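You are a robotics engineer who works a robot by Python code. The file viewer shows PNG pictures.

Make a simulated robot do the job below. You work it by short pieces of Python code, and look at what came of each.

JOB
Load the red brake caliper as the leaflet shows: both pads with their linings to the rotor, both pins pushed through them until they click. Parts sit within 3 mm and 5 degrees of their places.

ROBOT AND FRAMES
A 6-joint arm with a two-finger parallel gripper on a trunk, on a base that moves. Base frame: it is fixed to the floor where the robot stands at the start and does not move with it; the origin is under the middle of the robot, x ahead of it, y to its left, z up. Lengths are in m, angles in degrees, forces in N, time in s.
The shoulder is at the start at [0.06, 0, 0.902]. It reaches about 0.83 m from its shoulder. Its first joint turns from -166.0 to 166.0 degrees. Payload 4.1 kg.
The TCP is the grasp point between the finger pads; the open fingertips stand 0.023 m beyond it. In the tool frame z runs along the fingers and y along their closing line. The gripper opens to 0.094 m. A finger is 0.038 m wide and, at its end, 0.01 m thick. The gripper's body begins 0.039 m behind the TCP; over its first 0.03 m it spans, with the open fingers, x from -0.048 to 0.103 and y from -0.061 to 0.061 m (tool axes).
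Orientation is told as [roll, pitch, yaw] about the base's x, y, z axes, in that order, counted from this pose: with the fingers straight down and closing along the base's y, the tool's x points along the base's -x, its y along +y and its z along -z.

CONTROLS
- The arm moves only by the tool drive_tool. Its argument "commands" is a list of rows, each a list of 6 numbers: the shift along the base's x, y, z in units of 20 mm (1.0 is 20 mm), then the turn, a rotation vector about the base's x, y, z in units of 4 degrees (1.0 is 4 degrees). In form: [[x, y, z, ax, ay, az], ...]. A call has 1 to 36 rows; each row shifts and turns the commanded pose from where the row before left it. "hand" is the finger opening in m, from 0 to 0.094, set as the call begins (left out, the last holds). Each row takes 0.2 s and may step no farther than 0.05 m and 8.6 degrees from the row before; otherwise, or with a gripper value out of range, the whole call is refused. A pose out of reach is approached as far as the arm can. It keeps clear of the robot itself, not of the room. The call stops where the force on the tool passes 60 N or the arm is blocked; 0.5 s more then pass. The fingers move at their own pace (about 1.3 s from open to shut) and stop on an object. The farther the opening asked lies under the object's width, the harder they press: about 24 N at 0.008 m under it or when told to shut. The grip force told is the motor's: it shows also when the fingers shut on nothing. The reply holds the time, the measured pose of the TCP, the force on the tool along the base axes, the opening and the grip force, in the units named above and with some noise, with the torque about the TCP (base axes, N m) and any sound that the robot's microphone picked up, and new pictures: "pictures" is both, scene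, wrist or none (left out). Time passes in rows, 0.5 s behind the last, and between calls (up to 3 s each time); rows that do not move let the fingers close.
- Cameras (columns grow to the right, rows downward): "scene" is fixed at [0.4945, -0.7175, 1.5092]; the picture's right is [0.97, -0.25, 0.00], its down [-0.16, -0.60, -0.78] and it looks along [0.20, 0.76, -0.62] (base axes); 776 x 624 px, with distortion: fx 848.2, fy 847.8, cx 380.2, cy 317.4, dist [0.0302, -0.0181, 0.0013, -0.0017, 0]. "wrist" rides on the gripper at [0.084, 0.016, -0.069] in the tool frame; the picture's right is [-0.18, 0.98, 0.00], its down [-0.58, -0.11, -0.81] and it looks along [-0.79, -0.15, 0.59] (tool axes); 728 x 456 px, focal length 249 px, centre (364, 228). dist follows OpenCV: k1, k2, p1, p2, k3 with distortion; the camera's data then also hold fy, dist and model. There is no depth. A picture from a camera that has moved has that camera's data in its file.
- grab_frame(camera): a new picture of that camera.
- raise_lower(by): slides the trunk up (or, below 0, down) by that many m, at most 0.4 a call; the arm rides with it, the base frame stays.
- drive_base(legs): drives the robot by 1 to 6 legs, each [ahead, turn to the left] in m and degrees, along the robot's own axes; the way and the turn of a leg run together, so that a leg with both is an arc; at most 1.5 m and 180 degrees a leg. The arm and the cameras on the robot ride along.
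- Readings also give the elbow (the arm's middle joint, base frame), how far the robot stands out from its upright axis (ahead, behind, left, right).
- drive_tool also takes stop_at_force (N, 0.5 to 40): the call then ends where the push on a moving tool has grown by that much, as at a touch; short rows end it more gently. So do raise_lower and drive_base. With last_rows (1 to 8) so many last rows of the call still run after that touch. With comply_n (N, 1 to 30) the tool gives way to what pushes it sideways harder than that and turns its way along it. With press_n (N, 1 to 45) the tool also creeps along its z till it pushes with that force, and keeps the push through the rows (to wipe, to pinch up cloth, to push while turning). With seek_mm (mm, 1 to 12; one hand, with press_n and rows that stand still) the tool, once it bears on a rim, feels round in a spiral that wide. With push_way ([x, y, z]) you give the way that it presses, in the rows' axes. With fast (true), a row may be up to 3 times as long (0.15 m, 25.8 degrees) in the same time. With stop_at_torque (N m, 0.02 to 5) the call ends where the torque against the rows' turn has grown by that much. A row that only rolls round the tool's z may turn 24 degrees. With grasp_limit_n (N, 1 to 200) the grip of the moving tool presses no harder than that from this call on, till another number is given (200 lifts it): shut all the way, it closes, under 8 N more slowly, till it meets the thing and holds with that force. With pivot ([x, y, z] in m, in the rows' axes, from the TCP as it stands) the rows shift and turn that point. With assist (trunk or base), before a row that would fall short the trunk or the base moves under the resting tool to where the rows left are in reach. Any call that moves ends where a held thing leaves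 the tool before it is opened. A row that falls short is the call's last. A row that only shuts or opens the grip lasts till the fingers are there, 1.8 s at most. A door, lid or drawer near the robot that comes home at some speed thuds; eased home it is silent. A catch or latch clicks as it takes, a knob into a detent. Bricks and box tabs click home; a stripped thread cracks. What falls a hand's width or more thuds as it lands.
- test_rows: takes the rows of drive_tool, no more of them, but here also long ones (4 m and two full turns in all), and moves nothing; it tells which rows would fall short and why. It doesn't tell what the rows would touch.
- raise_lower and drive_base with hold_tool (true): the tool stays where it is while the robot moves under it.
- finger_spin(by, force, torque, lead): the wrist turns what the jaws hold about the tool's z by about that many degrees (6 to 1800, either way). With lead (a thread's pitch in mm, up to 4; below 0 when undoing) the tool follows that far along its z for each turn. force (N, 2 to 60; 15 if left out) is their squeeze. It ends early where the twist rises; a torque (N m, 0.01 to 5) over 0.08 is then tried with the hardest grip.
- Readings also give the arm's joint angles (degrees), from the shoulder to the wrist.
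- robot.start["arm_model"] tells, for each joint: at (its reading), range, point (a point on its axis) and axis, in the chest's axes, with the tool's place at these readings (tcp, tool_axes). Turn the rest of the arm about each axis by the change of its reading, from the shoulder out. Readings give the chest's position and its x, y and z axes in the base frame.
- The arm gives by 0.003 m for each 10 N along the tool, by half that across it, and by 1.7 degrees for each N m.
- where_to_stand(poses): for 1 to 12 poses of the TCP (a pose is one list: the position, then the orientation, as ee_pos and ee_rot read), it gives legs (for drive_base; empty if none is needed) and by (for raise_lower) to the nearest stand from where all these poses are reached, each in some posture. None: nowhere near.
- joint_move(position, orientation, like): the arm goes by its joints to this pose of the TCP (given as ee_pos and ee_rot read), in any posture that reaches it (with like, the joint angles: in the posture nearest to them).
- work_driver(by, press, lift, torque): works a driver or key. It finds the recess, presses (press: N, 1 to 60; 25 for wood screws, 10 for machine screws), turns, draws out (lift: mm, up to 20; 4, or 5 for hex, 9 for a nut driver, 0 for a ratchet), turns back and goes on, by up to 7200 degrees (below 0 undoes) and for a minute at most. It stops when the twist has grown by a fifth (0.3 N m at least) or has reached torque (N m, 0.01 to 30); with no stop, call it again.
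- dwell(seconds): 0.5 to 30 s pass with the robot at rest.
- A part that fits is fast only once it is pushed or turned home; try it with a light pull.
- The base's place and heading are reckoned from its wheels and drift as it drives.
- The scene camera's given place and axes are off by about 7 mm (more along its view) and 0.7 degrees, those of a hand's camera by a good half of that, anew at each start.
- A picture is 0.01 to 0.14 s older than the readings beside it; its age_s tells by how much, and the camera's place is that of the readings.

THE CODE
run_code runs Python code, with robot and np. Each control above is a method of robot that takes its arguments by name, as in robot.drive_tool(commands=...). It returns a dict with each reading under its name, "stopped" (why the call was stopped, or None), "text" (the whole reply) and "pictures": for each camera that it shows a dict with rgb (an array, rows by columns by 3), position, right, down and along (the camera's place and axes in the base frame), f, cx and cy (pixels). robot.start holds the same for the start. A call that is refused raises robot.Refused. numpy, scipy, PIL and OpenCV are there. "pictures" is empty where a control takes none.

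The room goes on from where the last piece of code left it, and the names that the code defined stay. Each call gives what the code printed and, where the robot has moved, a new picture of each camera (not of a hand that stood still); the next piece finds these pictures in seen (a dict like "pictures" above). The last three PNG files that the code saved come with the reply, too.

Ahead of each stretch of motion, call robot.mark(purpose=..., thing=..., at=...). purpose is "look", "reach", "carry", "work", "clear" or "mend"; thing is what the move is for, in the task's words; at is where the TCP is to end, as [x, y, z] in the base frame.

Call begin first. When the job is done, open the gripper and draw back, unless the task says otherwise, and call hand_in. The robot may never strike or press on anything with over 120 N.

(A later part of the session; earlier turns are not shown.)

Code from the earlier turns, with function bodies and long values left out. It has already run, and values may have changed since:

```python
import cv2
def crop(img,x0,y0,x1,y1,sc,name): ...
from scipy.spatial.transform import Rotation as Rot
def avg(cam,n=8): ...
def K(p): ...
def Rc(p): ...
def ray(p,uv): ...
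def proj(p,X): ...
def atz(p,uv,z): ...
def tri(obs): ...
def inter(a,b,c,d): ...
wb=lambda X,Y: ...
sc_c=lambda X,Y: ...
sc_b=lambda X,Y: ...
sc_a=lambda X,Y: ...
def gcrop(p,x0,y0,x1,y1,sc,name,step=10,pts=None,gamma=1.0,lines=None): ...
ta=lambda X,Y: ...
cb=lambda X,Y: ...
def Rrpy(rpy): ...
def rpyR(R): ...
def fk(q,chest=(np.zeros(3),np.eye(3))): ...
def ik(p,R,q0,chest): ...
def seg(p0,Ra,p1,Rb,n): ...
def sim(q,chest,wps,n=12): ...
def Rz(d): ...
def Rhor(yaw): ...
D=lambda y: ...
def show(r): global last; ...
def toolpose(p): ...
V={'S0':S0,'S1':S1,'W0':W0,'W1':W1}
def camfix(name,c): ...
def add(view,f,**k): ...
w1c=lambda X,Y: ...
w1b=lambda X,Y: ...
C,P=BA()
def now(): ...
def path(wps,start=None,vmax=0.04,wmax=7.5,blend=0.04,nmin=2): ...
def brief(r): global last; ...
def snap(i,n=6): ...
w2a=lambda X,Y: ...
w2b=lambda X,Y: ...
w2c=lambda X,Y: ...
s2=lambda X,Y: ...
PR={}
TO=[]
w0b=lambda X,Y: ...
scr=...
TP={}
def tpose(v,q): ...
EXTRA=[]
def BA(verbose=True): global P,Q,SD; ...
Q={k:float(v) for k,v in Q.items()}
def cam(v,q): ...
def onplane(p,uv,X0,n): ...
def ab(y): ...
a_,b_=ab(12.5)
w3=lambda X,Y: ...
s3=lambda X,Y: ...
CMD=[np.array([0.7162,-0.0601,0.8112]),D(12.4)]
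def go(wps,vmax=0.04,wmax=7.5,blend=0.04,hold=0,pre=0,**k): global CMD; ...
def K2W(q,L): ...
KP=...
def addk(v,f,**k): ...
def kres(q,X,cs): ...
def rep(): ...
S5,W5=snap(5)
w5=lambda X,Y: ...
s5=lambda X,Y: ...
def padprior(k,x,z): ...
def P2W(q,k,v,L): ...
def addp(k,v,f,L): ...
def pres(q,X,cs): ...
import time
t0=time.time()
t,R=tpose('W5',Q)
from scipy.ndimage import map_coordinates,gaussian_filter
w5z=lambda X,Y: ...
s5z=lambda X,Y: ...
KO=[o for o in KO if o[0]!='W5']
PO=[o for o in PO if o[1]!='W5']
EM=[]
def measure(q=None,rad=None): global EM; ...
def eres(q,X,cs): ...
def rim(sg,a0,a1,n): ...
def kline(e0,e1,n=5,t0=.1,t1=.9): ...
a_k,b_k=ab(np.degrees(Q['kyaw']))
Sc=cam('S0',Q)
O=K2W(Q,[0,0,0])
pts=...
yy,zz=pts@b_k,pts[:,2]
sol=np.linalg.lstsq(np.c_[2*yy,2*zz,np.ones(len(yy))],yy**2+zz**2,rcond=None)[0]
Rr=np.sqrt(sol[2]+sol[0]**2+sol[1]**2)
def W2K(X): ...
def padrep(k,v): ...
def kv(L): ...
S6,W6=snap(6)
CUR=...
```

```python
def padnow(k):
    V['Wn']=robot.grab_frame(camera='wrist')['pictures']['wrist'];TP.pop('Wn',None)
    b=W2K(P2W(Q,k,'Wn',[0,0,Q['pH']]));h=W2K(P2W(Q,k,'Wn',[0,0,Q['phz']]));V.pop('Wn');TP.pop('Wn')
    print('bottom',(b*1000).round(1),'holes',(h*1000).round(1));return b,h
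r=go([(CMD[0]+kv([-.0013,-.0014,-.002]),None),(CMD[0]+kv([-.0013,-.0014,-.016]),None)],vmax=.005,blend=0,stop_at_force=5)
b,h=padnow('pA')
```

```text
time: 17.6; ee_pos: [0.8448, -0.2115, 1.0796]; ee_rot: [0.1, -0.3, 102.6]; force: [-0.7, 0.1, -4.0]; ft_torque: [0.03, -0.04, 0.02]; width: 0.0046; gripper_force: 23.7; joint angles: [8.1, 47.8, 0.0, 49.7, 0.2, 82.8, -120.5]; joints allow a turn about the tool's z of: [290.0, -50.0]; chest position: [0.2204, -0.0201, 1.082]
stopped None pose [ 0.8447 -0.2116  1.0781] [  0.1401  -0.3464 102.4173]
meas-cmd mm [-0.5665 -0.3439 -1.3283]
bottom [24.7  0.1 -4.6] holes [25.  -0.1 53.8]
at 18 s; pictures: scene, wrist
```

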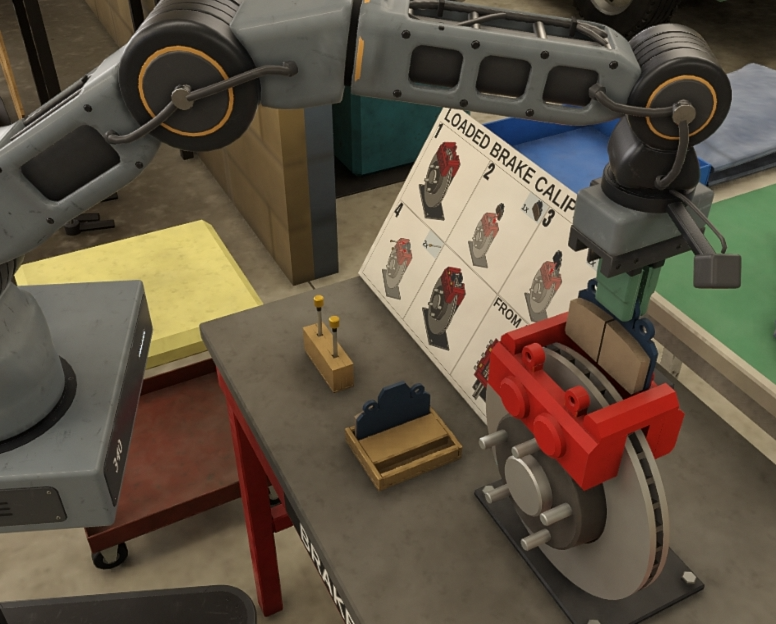

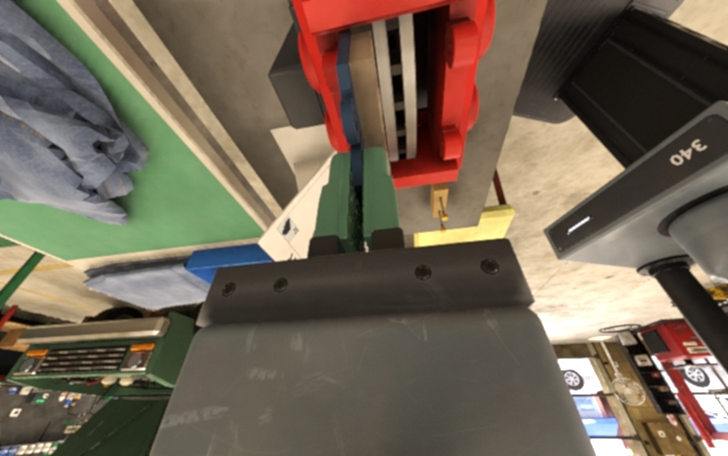

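```python
r=go([(CMD[0]+kv([0,0,-.057]),None)],vmax=.005,stop_at_force=7)
b,h=padnow('pA')
S7,W7=snap(7)
gcrop(S7,540,270,700,420,8,'a.png',gamma=.7)
gcrop(W7,260,0,560,250,5,'b.png',gamma=.7)
```

```text
time: 20.7; ee_pos: [0.8435, -0.212, 1.0248]; ee_rot: [0.1, 0.0, 102.6]; force: [-0.4, 0.8, 3.7]; ft_torque: [-0.2, -0.04, 0.02]; width: 0.0046; gripper_force: 23.7; joint angles: [8.0, 48.9, 0.0, 57.0, 0.0, 74.1, -120.5]; joints allow a turn about the tool's z of: [290.0, -50.0]; chest position: [0.2202, -0.0198, 1.0821]
stopped None pose [ 0.8441 -0.2119  1.0245] [  0.0184  -0.0183 102.5153]
meas-cmd mm [-1.1847 -0.6021  2.1222]
bottom [ 24.2  -0.5 -58.2] holes [24.4 -0.3  0.3]
at 21 s; pictures: scene, wrist, a.png, b.png
```

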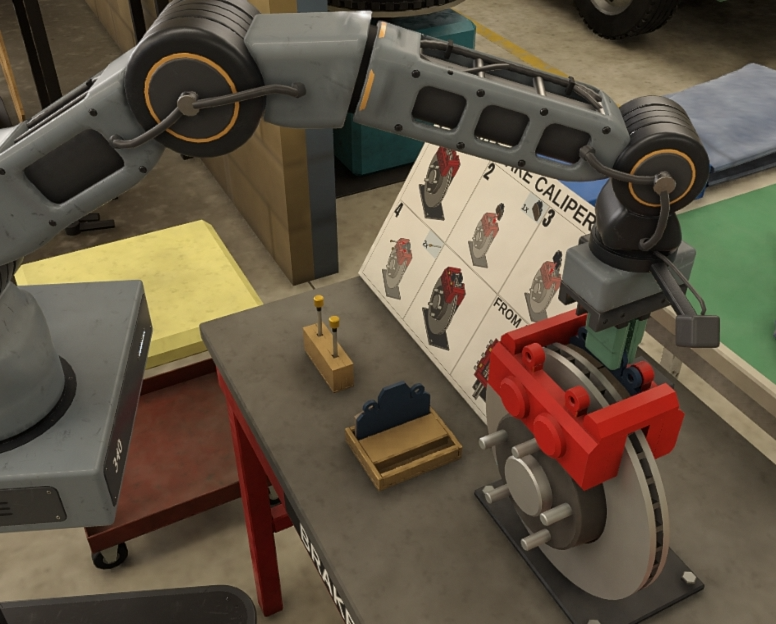

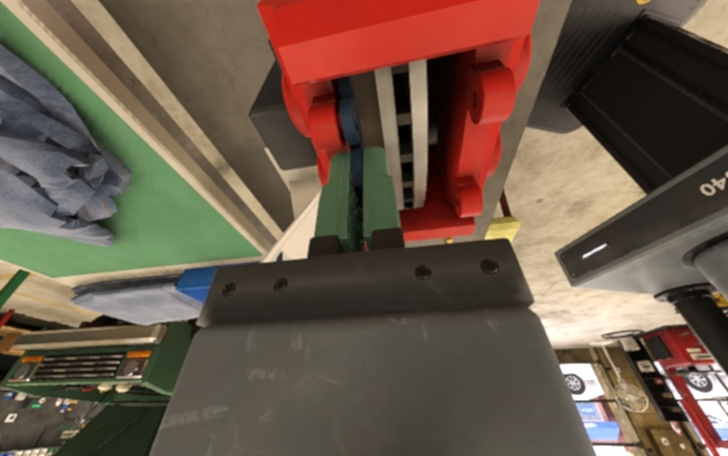

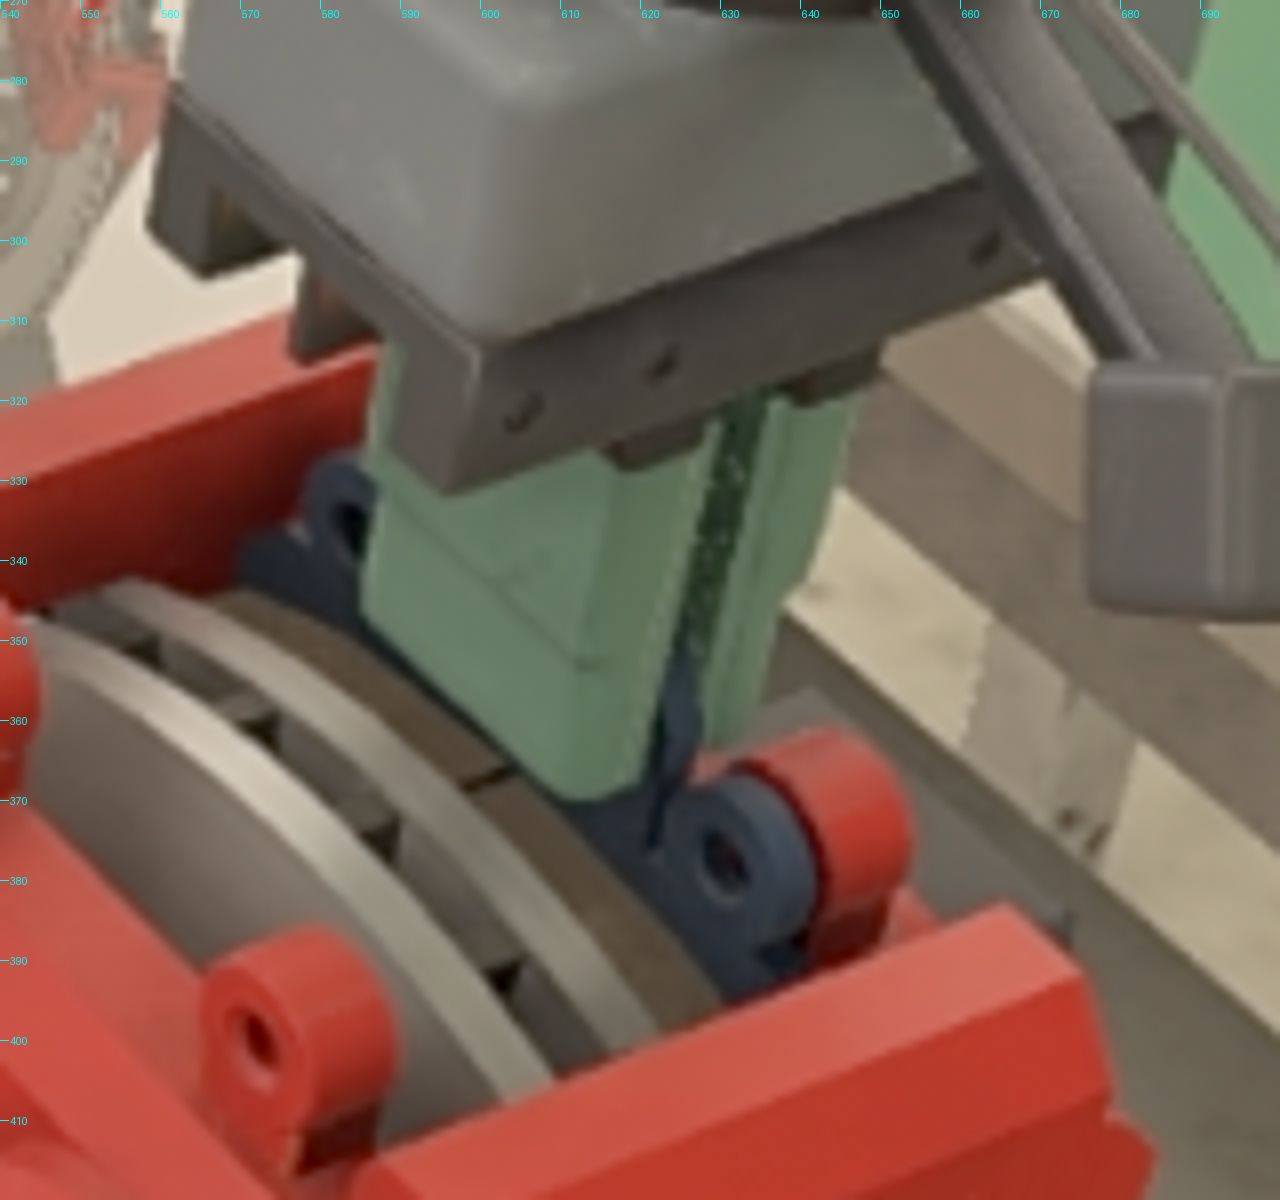

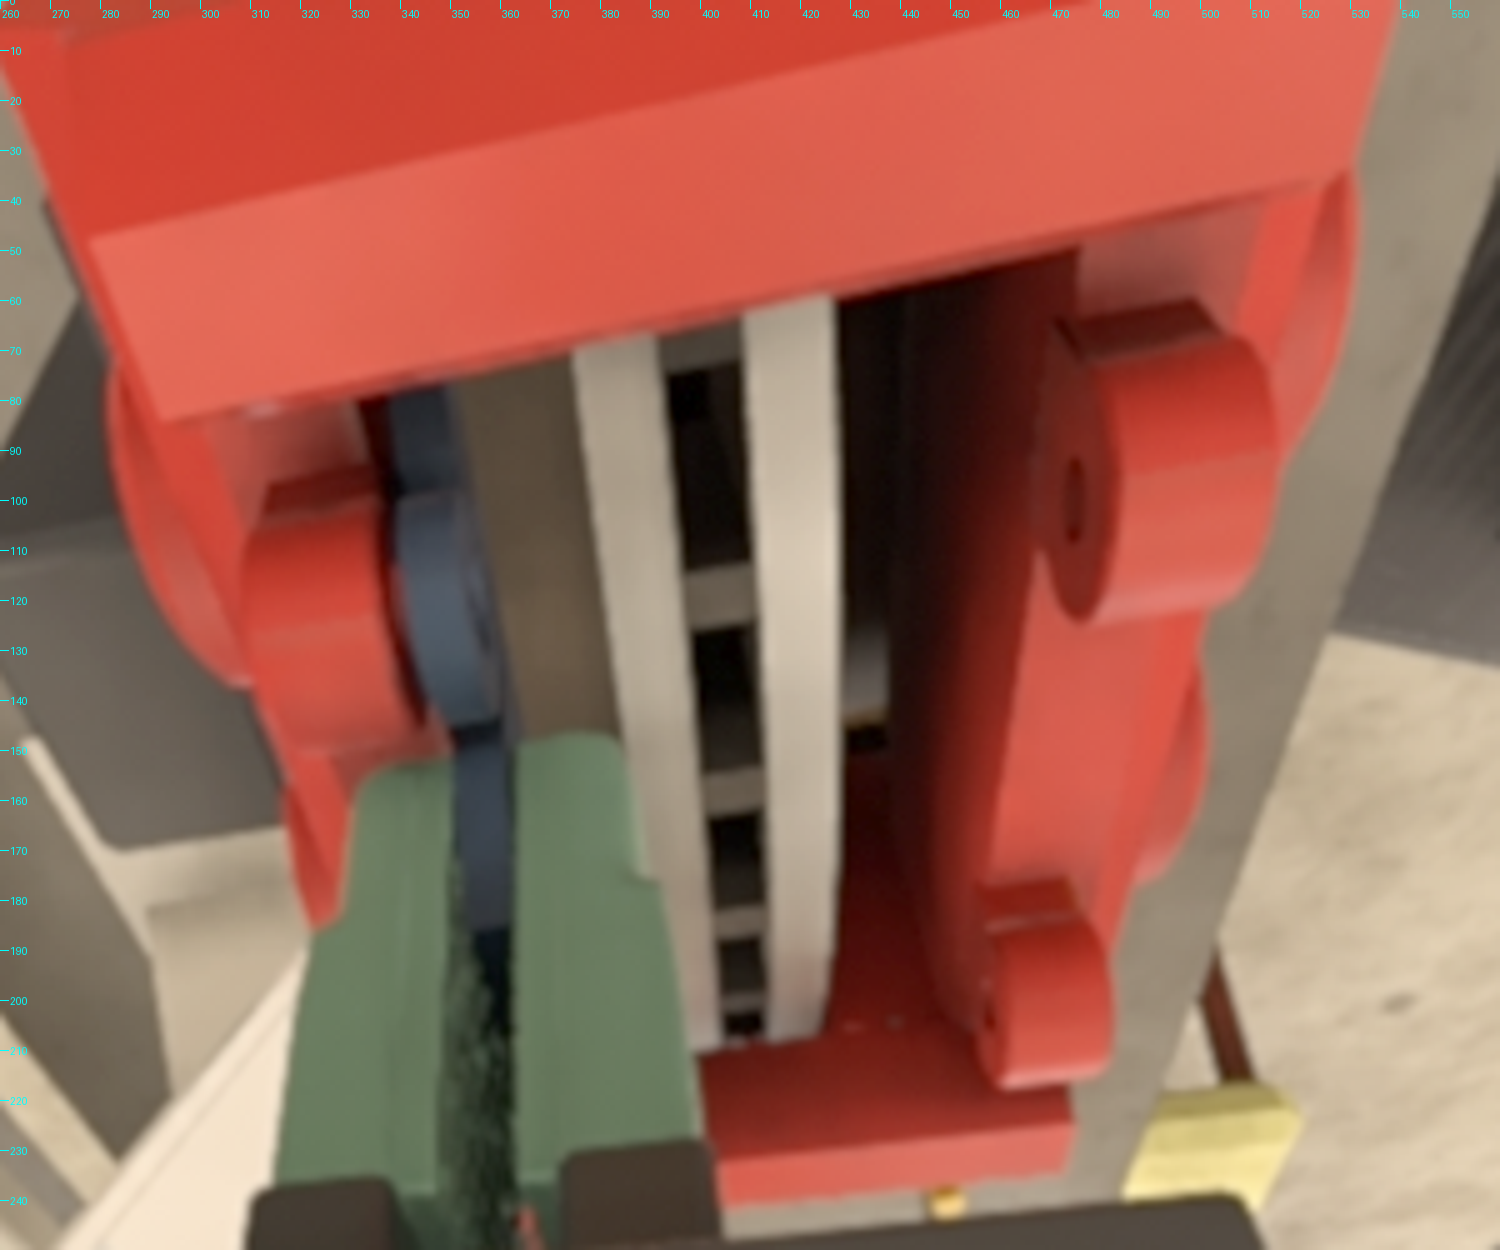

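```python
w7=lambda X,Y:(260+X/5,Y/5); s7=lambda X,Y:(540+X/8,270+Y/8)
KP.update(iR='-Ui,-Vh,0',iL='-Ui,Vh,0')
addk('W7',w7,Rfo=(90,238),Rfi=(162,421),Rni=(1352,166),Lni=(1075,1120),Lno=(1066,1171),iR=(1076,500),iL=(988,1020))
for i,uv in [(3,(523,413)),(2,(662,366)),(1,(987,249))]: TO.append(('S7','W7',scr[i],s7(*uv),.5))
addp('pA','S7',s7,[('Vh,pt,phz',(724,866))])
CUR.pop()
CUR+=[('W7',rim(-1,-16,22,8),2.5),('W7',rim(1,-16,0,5),2.5),('W7',kline('-U3,V0,wt','0,V0,wt'),2),('W7',kline('-U3,-V1,wt','U3,-V1,wt',5,.4,.95),3)]
measure();BA(False);measure();BA(False);rep();padrep('pA','W7')
cB=(P['B0']+P['B1'])/2+.0025*b_;print(cB,(P['A0']+P['A1'])/2+.0025*b_)
gB=cB+[0,0,.0035]
robot.mark(purpose='clear',thing='first brake pad (far slot)',at=(CMD[0]+[0,0,.05]).round(4).tolist())
go([(CMD[0]+[0,0,.002],None)],hand=0.03,hold=1)
robot.mark(purpose='reach',thing='second brake pad',at=gB.round(4).tolist())
go([(CMD[0]+[0,0,.065],None),([.725,-.04,1.06],D(35)),(gB+[0,0,.10],D(12.4)),(gB,D(12.4))],blend=.045,hold=1)
S8,W8=snap(8)
gcrop(W8,260,60,560,280,5,'a.png',gamma=.6,step=20,pts=proj(cam('W8',Q),np.array(list(P.values()))))
gcrop(S8,540,290,700,420,8,'b.png',gamma=.7,pts=proj(cam('S8',Q),K2W(Q,[[.0222,Q['Vh'],0],[.0222,-Q['Vh'],0]])))
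```

```text
c0 4.7±1.4, c1 -2.0±3.7, c2 -2.4±3.1, c3 5.3±1.2, c4 2.3±1.3, c5 -2.7±1.3, c6 -0.6±2.4, c7 0.1±0.5, c8 -3.4±1.9, c9 4.5±1.1, c10 4.1±1.5, c11 -8.7±1.1, c12 0.4±1.6, c13 -0.2±2.1, c14 3.3±3.0, fx 18.3±0.4, fz 23.0±0.4, fd -0.8±0.2, fz2 -28.1±0.5, sx 25.8±0.4, sz -47.6±0.5, sy1 21.6±0.1, sy2 39.4±0.2, sa 4.5±5.5, wa -11.0±3.1, sf -4.8±4.0, wf -0.2±2.6, kx 820.2±0.2, ky -217.0±0.3, kz 1000.1±0.7, kyaw 215.6±1.8, U1 55.0±20.0, U2 47.0±20.0, U3 41.8±0.1, Uo 41.2±0.4, Ui 28.5±0.2, Us 13.0±10.0, Lv 70.0±20.0, V0 53.7±0.1, V1 65.7±0.2, Vh 32.4±0.2, wb 70.0±30.0, w2 20.0±20.0, w3 12.0±20.0, wt 2.8±0.3, ws 15.0±20.0, pt 2.4±0.1, pl 12.8±0.2, pW 49.8±0.3, pH 79.8±0.6, psh 36.4±0.6, phz 21.4±0.5, lz 32.9±0.5, lW 47.5±0.2, lz1 42.2±0.5, lz2 78.2±0.9, tw 13.8±0.3, pAx 0.0±0.4, pAy -0.1±0.2, pAz 3.3±0.6, pArx -3.7±2.8, pAry 4.0±4.1, pArz 1.4±2.6, Ur 11.3±0.1, Rr 129.4±0.3, wr 138.8±0.4, Rl 8.0±2.0 yaw 12.350505626423969
[('S0', 'Rno', [-0.4, -0.1]), ('S0', 'Rni', [-0.6, -0.2]), ('S0', 'Rfo', [0.2, 0.1]), ('S0', 'Rfi', [0.0, 0.1]), ('S0', 'Lni', [-0.1, -0.3]), ('S0', 'Lno', [-0.6, -0.4]), ('S0', 'Lfi', [0.2, -0.1]), ('S0', 'Lfo', [0.3, -0.2]), ('S0', 'hnL', [-0.4, -0.3]), ('S0', 'hnR', [0.1, -0.2]), ('S0', 'hfL', [-0.2, -0.3]), ('S0', 'hfR', [0.4, 0.2]), ('W5', 'Rfi', [0.3, -0.3]), ('W5', 'Lni', [0.3, -0.4]), ('W7', 'Rfo', [0.1, 0.1]), ('W7', 'Rfi', [0.2, -0.2]), ('W7', 'Rni', [-0.1, 0.2]), ('W7', 'Lni', [0.5, 0.5]), ('W7', 'Lno', [-0.5, 0.2]), ('W7', 'iR', [-0.1, 0.2]), ('W7', 'iL', [0.0, -0.8])]
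pW,-pt,pH [ 26.5 -50.3 -58.7]
-pW,-pt,pH [ 26.4  49.3 -59.1]
lW,pl,lz2 [ 11.4 -48.  -57.1]
-lW,pl,lz2 [ 11.2  46.9 -57.5]
Vh,0,phz [ 24.3 -32.7  -0.4]
-Vh,0,phz [24.3 32.1 -0.7]
[ 0.7021 -0.0031  0.8066] [ 0.715  -0.0615  0.8066]
time: 22.5; ee_pos: [0.8436, -0.212, 1.0246]; ee_rot: [0.2, 0.0, 102.6]; force: [0.2, -0.9, -0.1]; ft_torque: [0.01, 0.01, 0.01]; width: 0.0299; gripper_force: 0.2; joint angles: [8.0, 48.9, 0.0, 57.1, 0.0, 74.1, -120.5]; joints allow a turn about the tool's z of: [290.0, -50.0]; chest position: [0.2203, -0.02, 1.082]
stopped None pose [ 0.8442 -0.2119  1.0243] [  0.0368  -0.0203 102.4959]
meas-cmd mm [-1.0779 -0.6035 -0.0798]
time: 26.8; ee_pos: [0.7002, -0.0022, 0.8096]; ee_rot: [0.0, -0.3, 12.6]; force: [0.0, 0.7, -0.6]; ft_torque: [0.01, 0.0, 0.0]; width: 0.0299; gripper_force: 0.1; joint angles: [-13.6, 45.0, 0.0, 110.1, 0.4, 24.7, -9.1]; joints allow a turn about the tool's z of: [180.0, -160.0]; chest position: [0.2203, -0.02, 1.082]
stopped None pose [ 0.7016 -0.0026  0.8079] [ 0.0867 -0.3038 12.2802]
meas-cmd mm [-0.4352  0.4654 -2.1998]
at 27 s; pictures: scene, wrist, a.png, b.png
```

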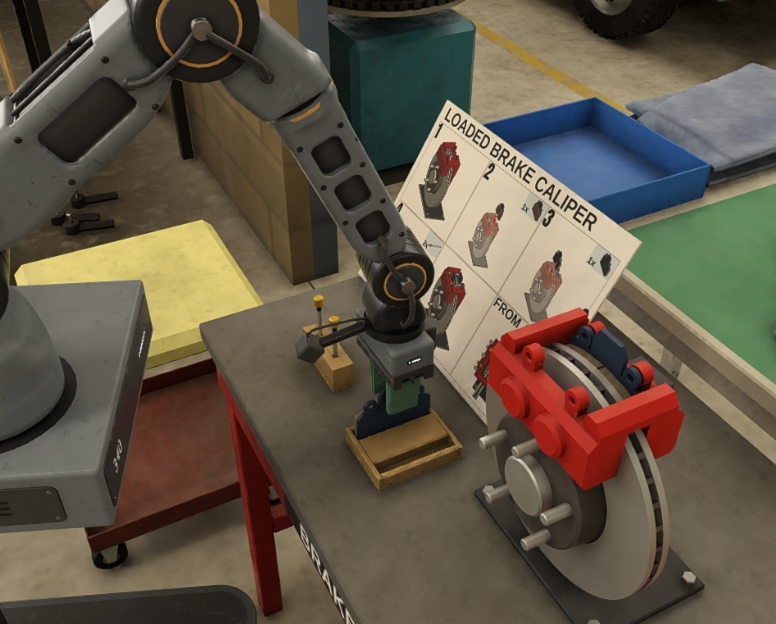

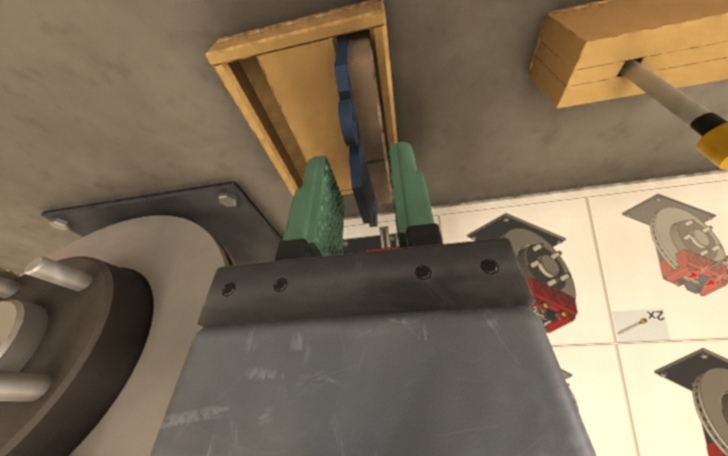

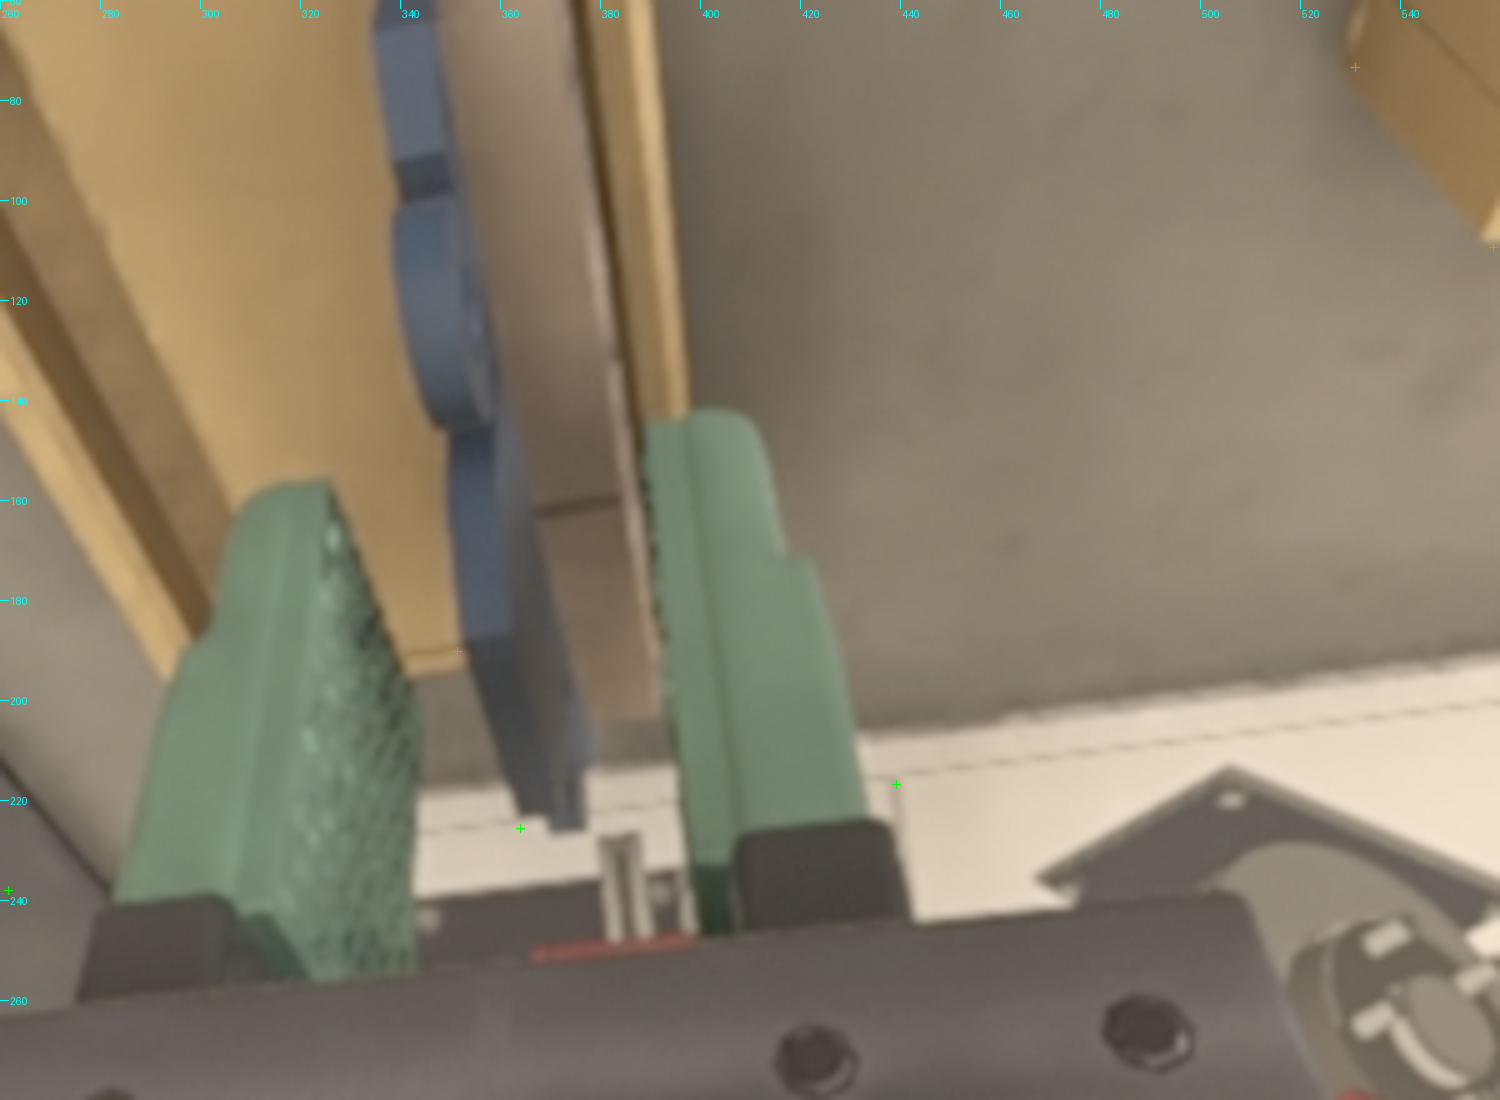

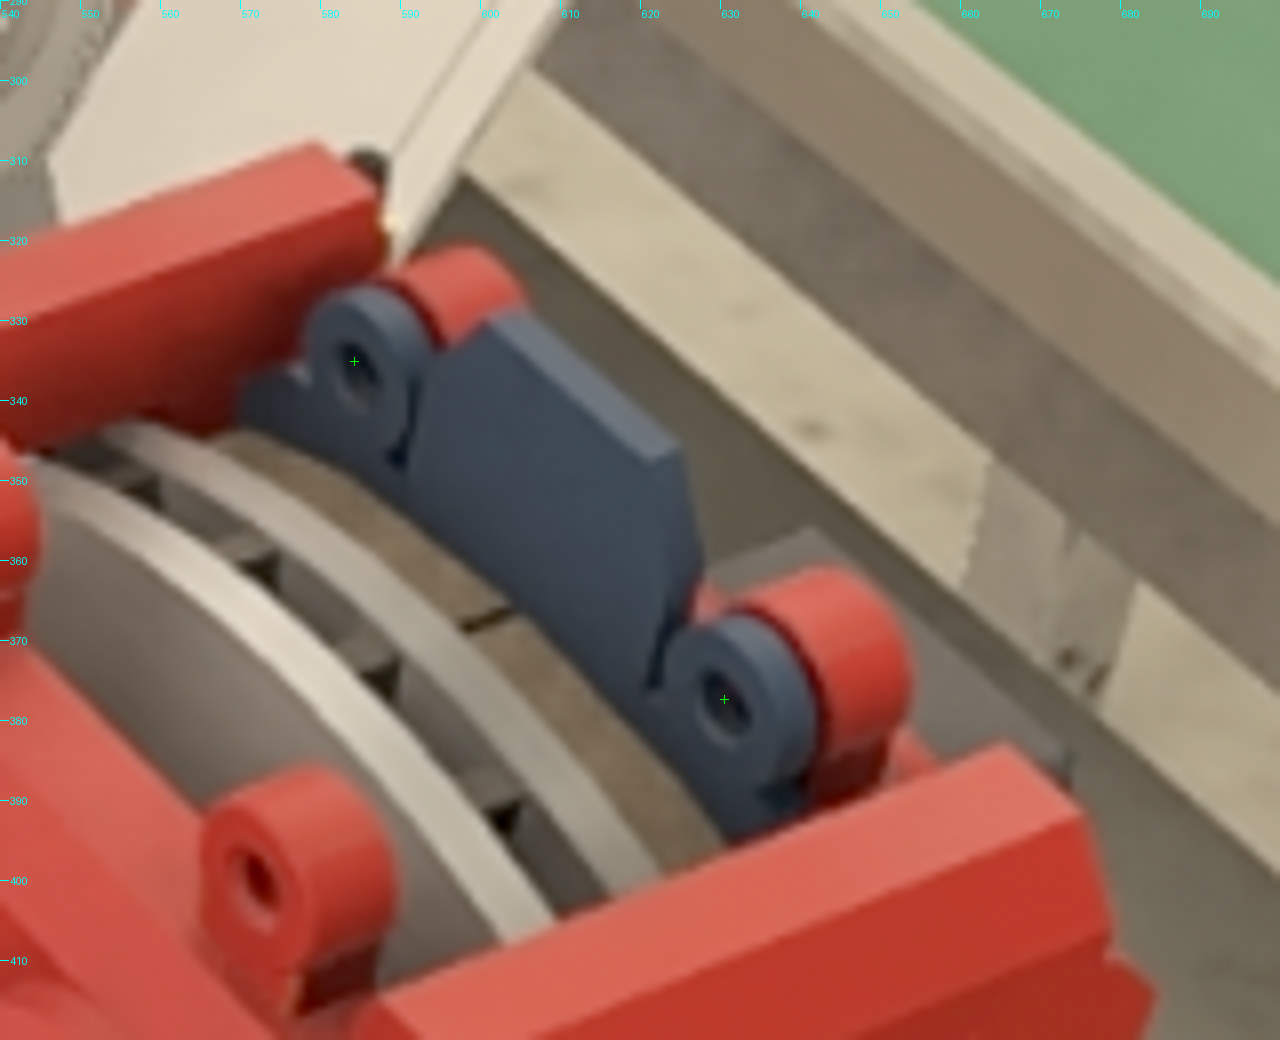

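```python
add('W8',w3,B0=(464,638),B1=(519,816),leaf3=(893,778))
for a in 'xyz': PR['W8'+a]=(0.,.0008)
r=robot.drive_tool(commands=[[0]*6]*2,hand=0.0);brief(r)
assert 0.003<r['width']<0.007
ky=np.degrees(Q['kyaw'])
tgt=K2W(Q,[-0.0248,0,0.024])
robot.mark(purpose='carry',thing='second brake pad (near slot)',at=tgt.round(4).tolist())
wps=[(gB+[0,0,.10],D(12.4)),([0.712,-0.04,1.125],D(-25)),(K2W(Q,[-0.03,0.03,0.125]),D(ky-82)),(K2W(Q,[-0.0245,0,0.102]),D(ky-90))]
go(wps,blend=.05,hold=2)
S9,W9=snap(9)
padprior('pB',0.,.0025)
for k in PR: Q.setdefault(k,PR[k][0])
PE=['pW,-pt,pH','pW,pt,pH','pW,-pt,psh','pW,pt,psh','lW,pl,lz2','lW,pl,lz1','tw,-pt,0','tw,pt,0','-pW,-pt,pH','-pW,-pt,psh','-Vh,-pt,phz','Vh,-pt,phz']
pp=P2W(Q,'pB','W9',[eval(e,{},Q) for e in PE]);kp=K2W(Q,[eval(KP[n],{},Q) for n in KP if n[0] in 'RLh'])
gcrop(W9,240,0,440,190,7,'a.png',gamma=.7,pts=proj(cam('W9',Q),np.r_[kp,pp[:8]]))
gcrop(S9,500,240,640,400,8,'b.png',gamma=.7,pts=proj(cam('S9',Q),pp))
padrep('pB','W9')
```

```text
time: 28.4; ee_pos: [0.7019, -0.0029, 0.8103]; ee_rot: [0.0, -0.4, 12.5]; force: [-0.1, -0.3, 0.1]; mean force: [-0.12, -0.05, 0.18]; ft_torque: [-0.03, -0.01, -0.02]; width: 0.0046; gripper_force: 23.2; joint angles: [-13.6, 44.8, 0.0, 110.1, 0.2, 24.7, -9.0]; joints allow a turn about the tool's z of: [180.0, -160.0]; chest position: [0.2203, -0.02, 1.082]
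stopped None pose [ 0.7008 -0.0024  0.8102] [ 0.0481 -0.3091 12.4399]
time: 32.4; ee_pos: [0.7949, -0.224, 1.102]; ee_rot: [-0.1, 0.0, -77.2]; force: [-0.2, -0.2, -2.6]; mean force: [0.78, -0.21, -2.67]; ft_torque: [-0.01, -0.01, -0.01]; width: 0.0046; gripper_force: 23.9; joint angles: [10.8, 36.1, 0.0, 65.5, 0.0, 78.4, 56.5]; joints allow a turn about the tool's z of: [110.0, -230.0]; chest position: [0.2204, -0.02, 1.082]
stopped None pose [ 0.7944 -0.2238  1.1005] [  0.0102   0.0606 -77.3244]
meas-cmd mm [-1.902  -1.5628 -1.6196]
pW,-pt,pH [-29.3  48.7  18.2]
-pW,-pt,pH [-28.8 -50.8  18.1]
lW,pl,lz2 [-14.2  46.5  19.7]
-lW,pl,lz2 [-13.6 -48.4  19.6]
Vh,0,phz [-26.9  31.3  76.5]
-Vh,0,phz [-26.5 -33.5  76.4]
at 32 s; pictures: scene, wrist, a.png, b.png
```

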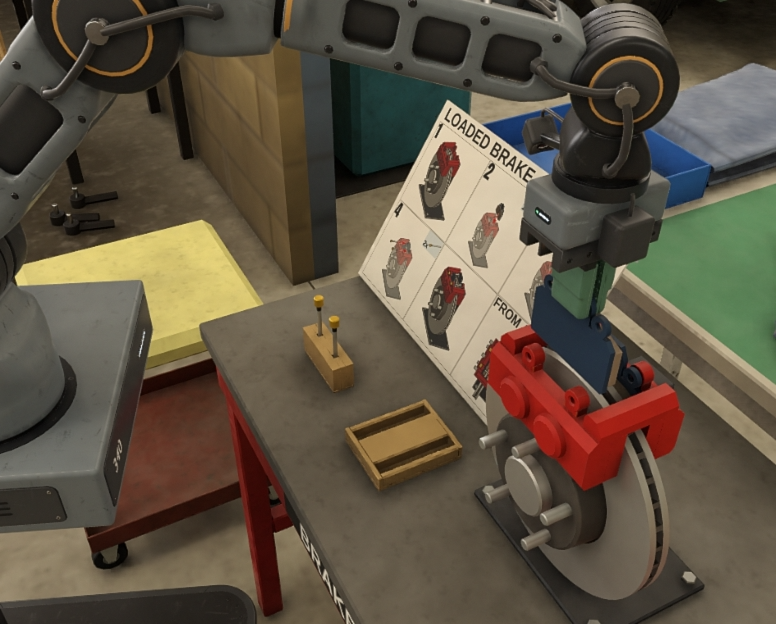

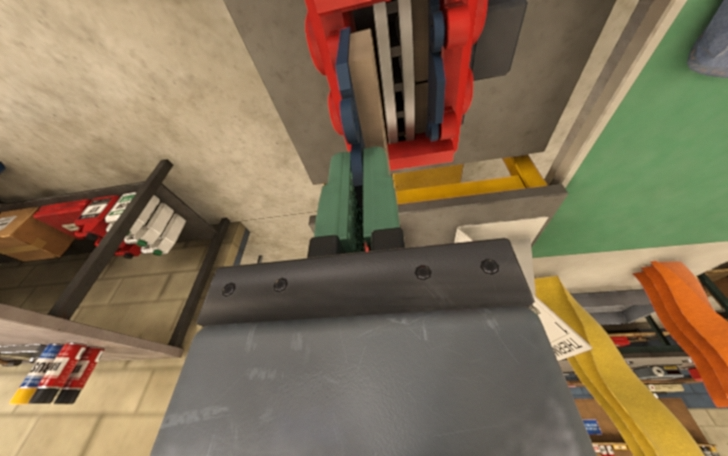

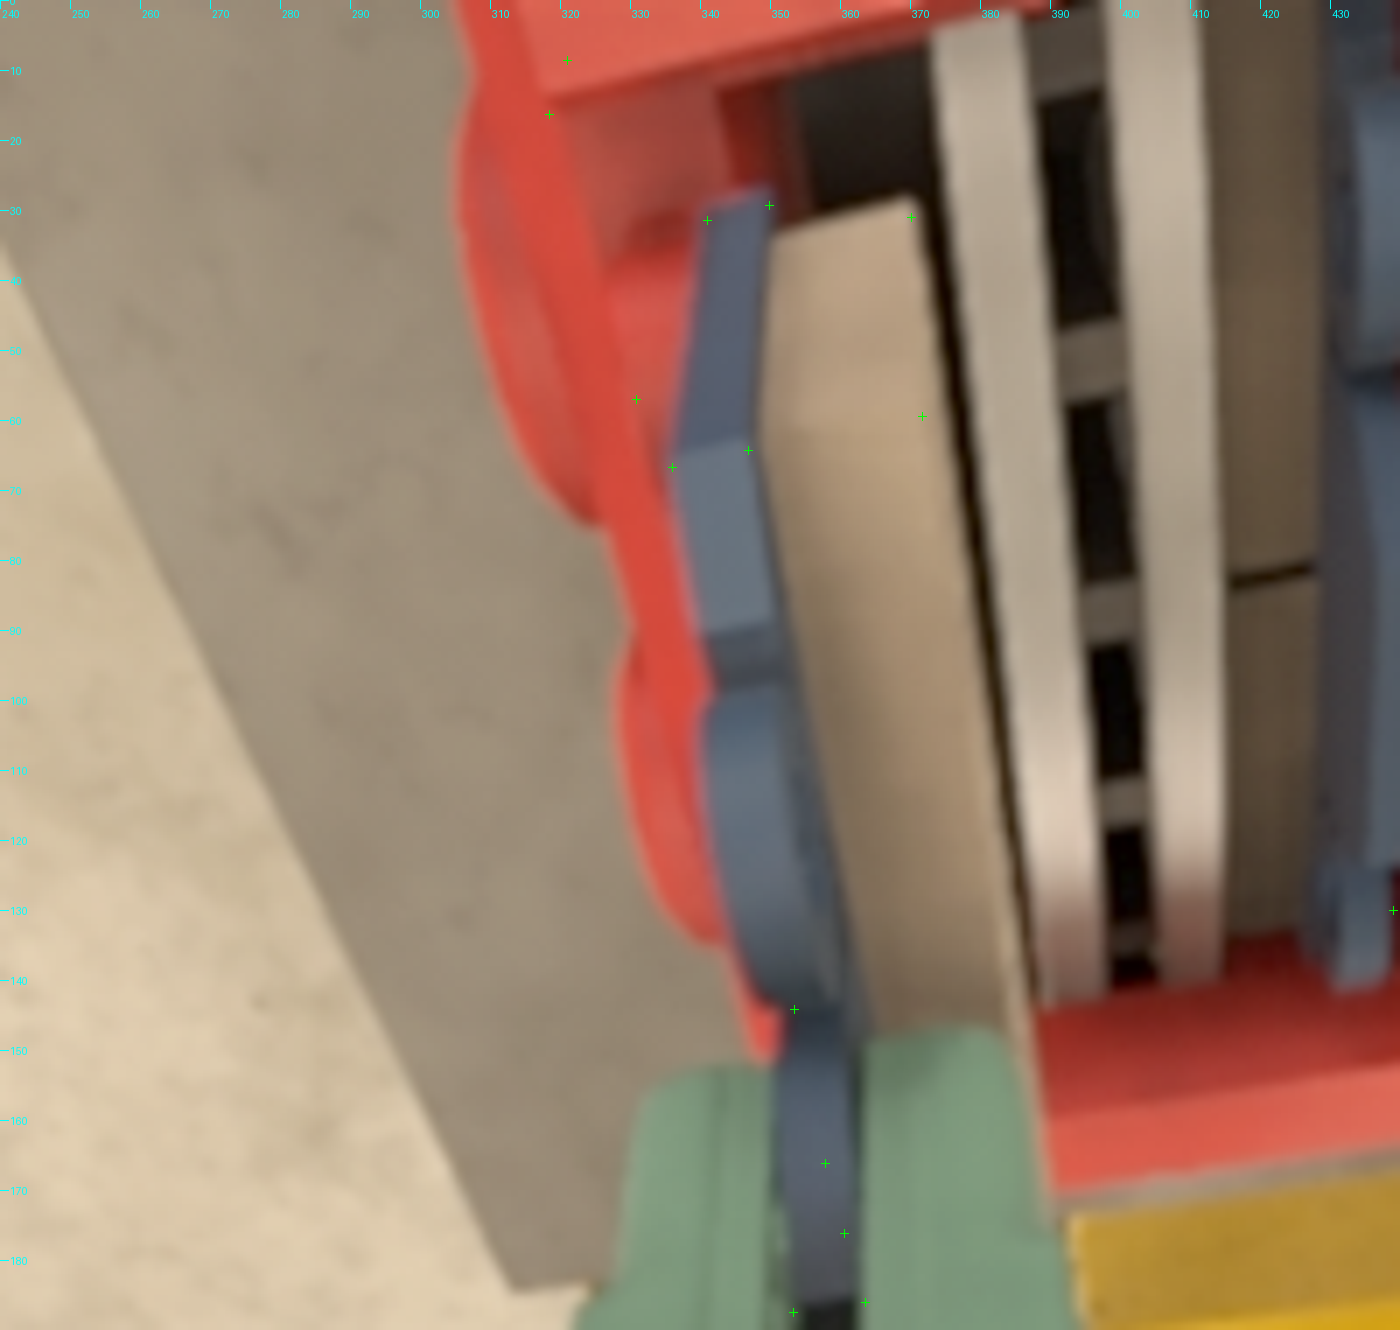

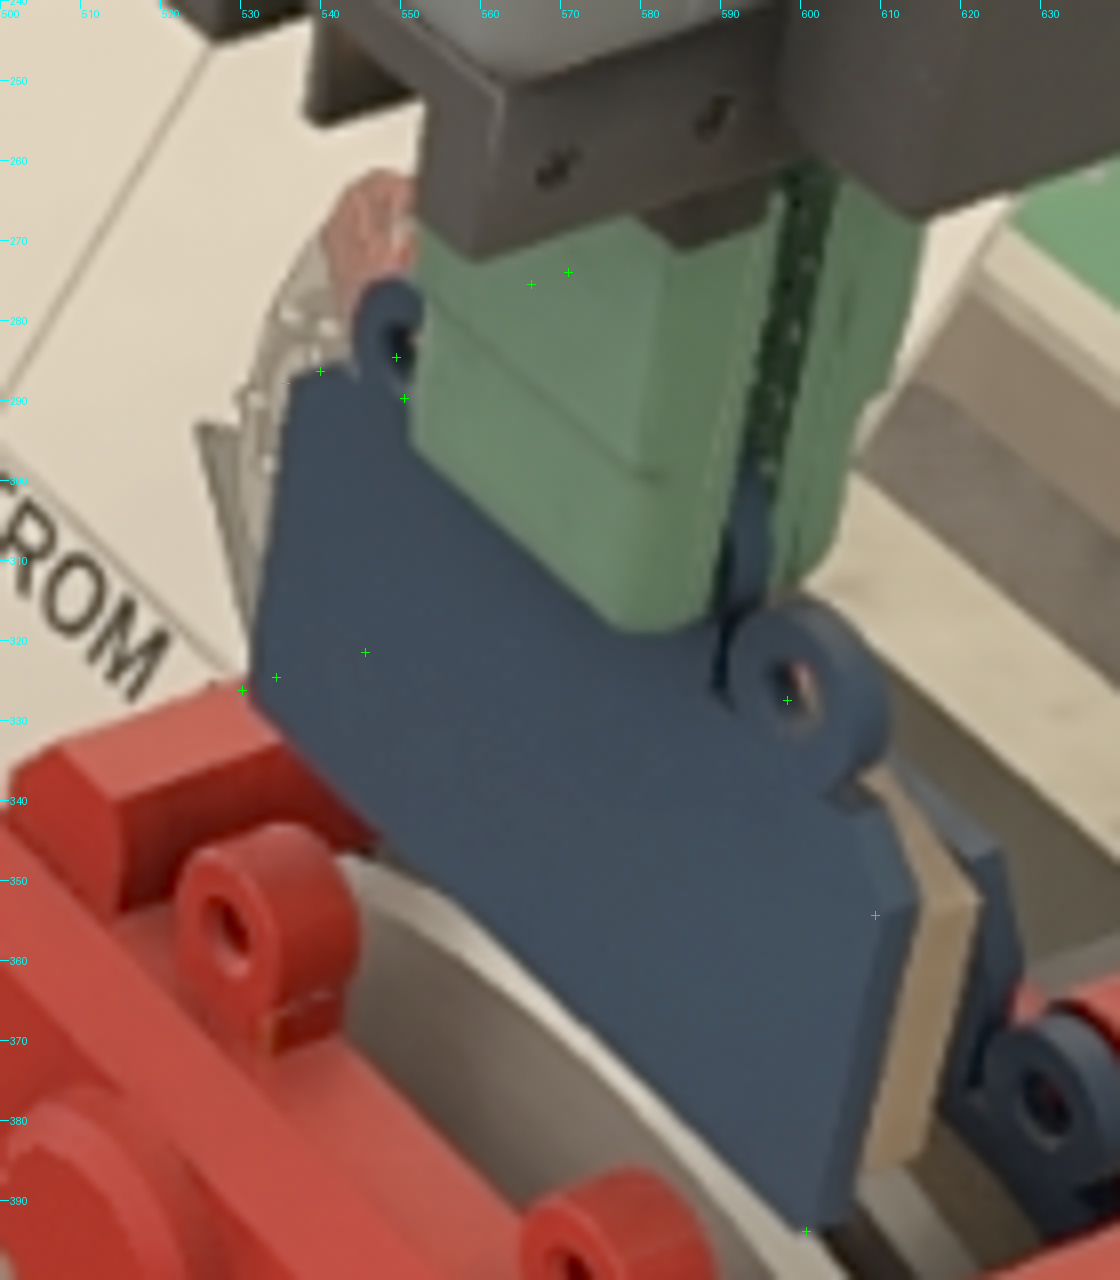

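```python
w9=lambda X,Y:(240+X/7,Y/7); s9=lambda X,Y:(500+X/8,240+Y/8)
for v in V:
    if v[0]=='W' and v!='W0':
        for a in 'xyz': PR[v+a]=(0.,.0007)
addp('pB','W9',w9,[('pW,-pt,pH',(707,203)),('pW,pt,pH',(770,187)),('pW,-pt,psh',(672,457)),('pW,pt,psh',(756,438)),('lW,pl,lz2',(915,197)),('lW,pt,lz2',(772,233)),('tw,-pt,0',(797,1303)),('tw,pt,0',(860,1296))])
addp('pB','S9',s9,[('-pW,-pt,pH',(803,1235)),('-pW,-pt,psh',(880,915)),('-pW,pt,psh',(918,902)),('-Vh,-pt,phz',(793,701)),('pW,-pt,pH',(248,692)),('pW,-pt,psh',(290,380)),('-lW,pl,lz1',(980,903)),('-lW,pl,lz2',(918,1160))])
addk('W9',w9,Lni=(545,95))
TO.append(('S9','W9',lambda q:[-q['sx'],-q['sy2'],q['sz']],s9(555,168),.5));TO.append(('S9','W9',lambda q:[-q['sx'],-q['sy1'],q['sz']],s9(714,117),.5))
CUR+=[('W9',rim(1,-24,16,8),2.5),('W9',rim(-1,-12,16,7),2.5),('W9',kline('U3,-V0,wt','0,-V0,wt'),2.5),('W9',kline('U3,-V1,wt','0,-V1,wt'),2.5)]
measure();BA(False);measure();BA(False)
print({k:round(Q[k]*1000,1) for k in Q if k[0] in 'Wk' or k[:2]=='pB'})
for v,f,m,n,ok in EM[-4:]: print(v,np.round(((proj(cam(v,Q),f(Q))-m)*n).sum(1),1),ok.sum())
print([(v,e,np.round(proj(cam(v,Q),P2W(Q,k,v,eval(e,{},Q)))[0]-uv,1).tolist()) for k,v,e,uv in PO if k=='pB'])
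padrep('pB','W9')
```

```text
{'W1x': np.float64(0.3), 'W1y': np.float64(0.2), 'W1z': np.float64(-0.5), 'W2x': np.float64(-0.2), 'W2y': np.float64(0.1), 'W2z': np.float64(-0.1), 'W3x': np.float64(-0.7), 'W3y': np.float64(0.1), 'W3z': np.float64(0.1), 'kx': np.float64(820.2), 'ky': np.float64(-216.8), 'kz': np.float64(1000.0), 'kyaw': np.float64(216.1), 'W4x': np.float64(0.0), 'W4y': np.float64(0.0), 'W4z': np.float64(0.0), 'W5x': np.float64(0.1), 'W5y': np.float64(0.1), 'W5z': np.float64(0.5), 'W6x': np.float64(-0.2), 'W6y': np.float64(-0.0), 'W6z': np.float64(-0.1), 'W7x': np.float64(-0.1), 'W7y': np.float64(0.0), 'W7z': np.float64(-0.5), 'W8x': np.float64(0.2), 'W8y': np.float64(0.0), 'W8z': np.float64(0.9), 'pBx': np.float64(0.2), 'pBy': np.float64(0.0), 'pBz': np.float64(2.9), 'pBrx': np.float64(0.1), 'pBry': np.float64(7.4), 'pBrz': np.float64(0.7), 'W9x': np.float64(0.5), 'W9y': np.float64(-0.5), 'W9z': np.float64(0.7)}
W9 [-0.   0.  -0.1 -0.  -0.2  0.1 -0.1 -0.1] 8
W9 [ 0.2  0.2  0.   0.   0.  -0.1 -0. ] 7
W9 [-0.2 -0.2 -0.2 -0.   0. ] 5
W9 [0.3 0.4 0.3 0.1 0. ] 5
[('W9', 'pW,-pt,pH', [0.1, 0.0]), ('W9', 'pW,pt,pH', [-0.1, 0.2]), ('W9', 'pW,-pt,psh', [0.2, -0.2]), ('W9', 'pW,pt,psh', [-0.9, 0.1]), ('W9', 'lW,pl,lz2', [-0.1, 0.3]), ('W9', 'lW,pt,lz2', [0.5, -0.1]), ('W9', 'tw,-pt,0', [-0.5, 0.2]), ('W9', 'tw,pt,0', [0.8, -0.3]), ('S9', '-pW,-pt,pH', [0.5, -0.0]), ('S9', '-pW,-pt,psh', [0.0, 0.2]), ('S9', '-pW,pt,psh', [0.0, 0.0]), ('S9', '-Vh,-pt,phz', [0.1, 0.0]), ('S9', 'pW,-pt,pH', [-0.1, -0.3]), ('S9', 'pW,-pt,psh', [0.3, 0.1]), ('S9', '-lW,pl,lz1', [-0.3, -0.3]), ('S9', '-lW,pl,lz2', [-0.4, -0.0])]
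pW,-pt,pH [-28.9  48.6  18.3]
-pW,-pt,pH [-28.5 -50.7  17.4]
lW,pl,lz2 [-13.6  46.5  20.4]
-lW,pl,lz2 [-13.1 -48.6  19.6]
Vh,0,phz [-26.4  30.8  77.1]
-Vh,0,phz [-26.1 -34.   76.5]
at 32 s; pictures: none, as the robot has not moved
```

```python
dR=Rot.from_rotvec(kv([np.radians(-.4),0,np.radians(-.25)])).as_matrix()
go([(CMD[0]+kv([.001,.0012,-.007]),dR@CMD[1])],vmax=.005)
b,h=padnow('pB')
d=np.array([-.0247-b[0],-b[1],0]);print(d)
r=go([(CMD[0]+kv(d*.8+[0,0,-.002]),None),(CMD[0]+kv(d*.8+[0,0,-h[2]-.0035]),None)],vmax=.005,blend=0,stop_at_force=7)
b,h=padnow('pB')
S10,W10=snap(10)
gcrop(S10,500,280,670,430,8,'a.png',gamma=.7)
gcrop(W10,260,0,560,250,5,'b.png',gamma=.7)
```

```text
time: 33.4; ee_pos: [0.7964, -0.2208, 1.0951]; ee_rot: [0.1, -0.6, -77.6]; force: [0.0, 0.1, -3.4]; ft_torque: [0.01, -0.01, 0.01]; width: 0.0046; gripper_force: 23.8; joint angles: [10.4, 36.1, 0.0, 66.9, -0.5, 76.5, 57.5]; joints allow a turn about the tool's z of: [110.0, -230.0]; chest position: [0.2206, -0.0199, 1.082]
stopped None pose [ 0.7965 -0.2225  1.0939] [  0.0766  -0.6741 -77.7369]
meas-cmd mm [-0.5709 -1.6124 -1.2557]
bottom [-24.2  -0.7  10.5] holes [-24.3  -0.4  69.5]
[-0.0005  0.0007  0.    ]
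time: 37.6; ee_pos: [0.7949, -0.2211, 1.0247]; ee_rot: [0.2, -0.8, -77.7]; force: [1.1, -3.5, -1.8]; ft_torque: [-0.1, -0.05, -0.01]; width: 0.0046; gripper_force: 23.8; joint angles: [10.3, 38.9, 0.0, 74.4, -0.6, 66.0, 57.8]; joints allow a turn about the tool's z of: [110.0, -230.0]; chest position: [0.2206, -0.0203, 1.0819]; stopped in row 17: the force on the tool changed by as much as was asked; the commanded pose now lies on the row's line, as far along as the tool got
stopped stopped in row 17: the force on the tool changed by as much as was asked; the commanded pose now lies on the row's line, as far along as the tool got pose [ 0.7954 -0.2214  1.0241] [  0.3199  -0.9384 -77.8377]
meas-cmd mm [0. 0. 0.]
bottom [-24.7   0.2 -59.3] holes [-25.1   0.7  -0.3]
at 38 s; pictures: scene, wrist, a.png, b.png
```

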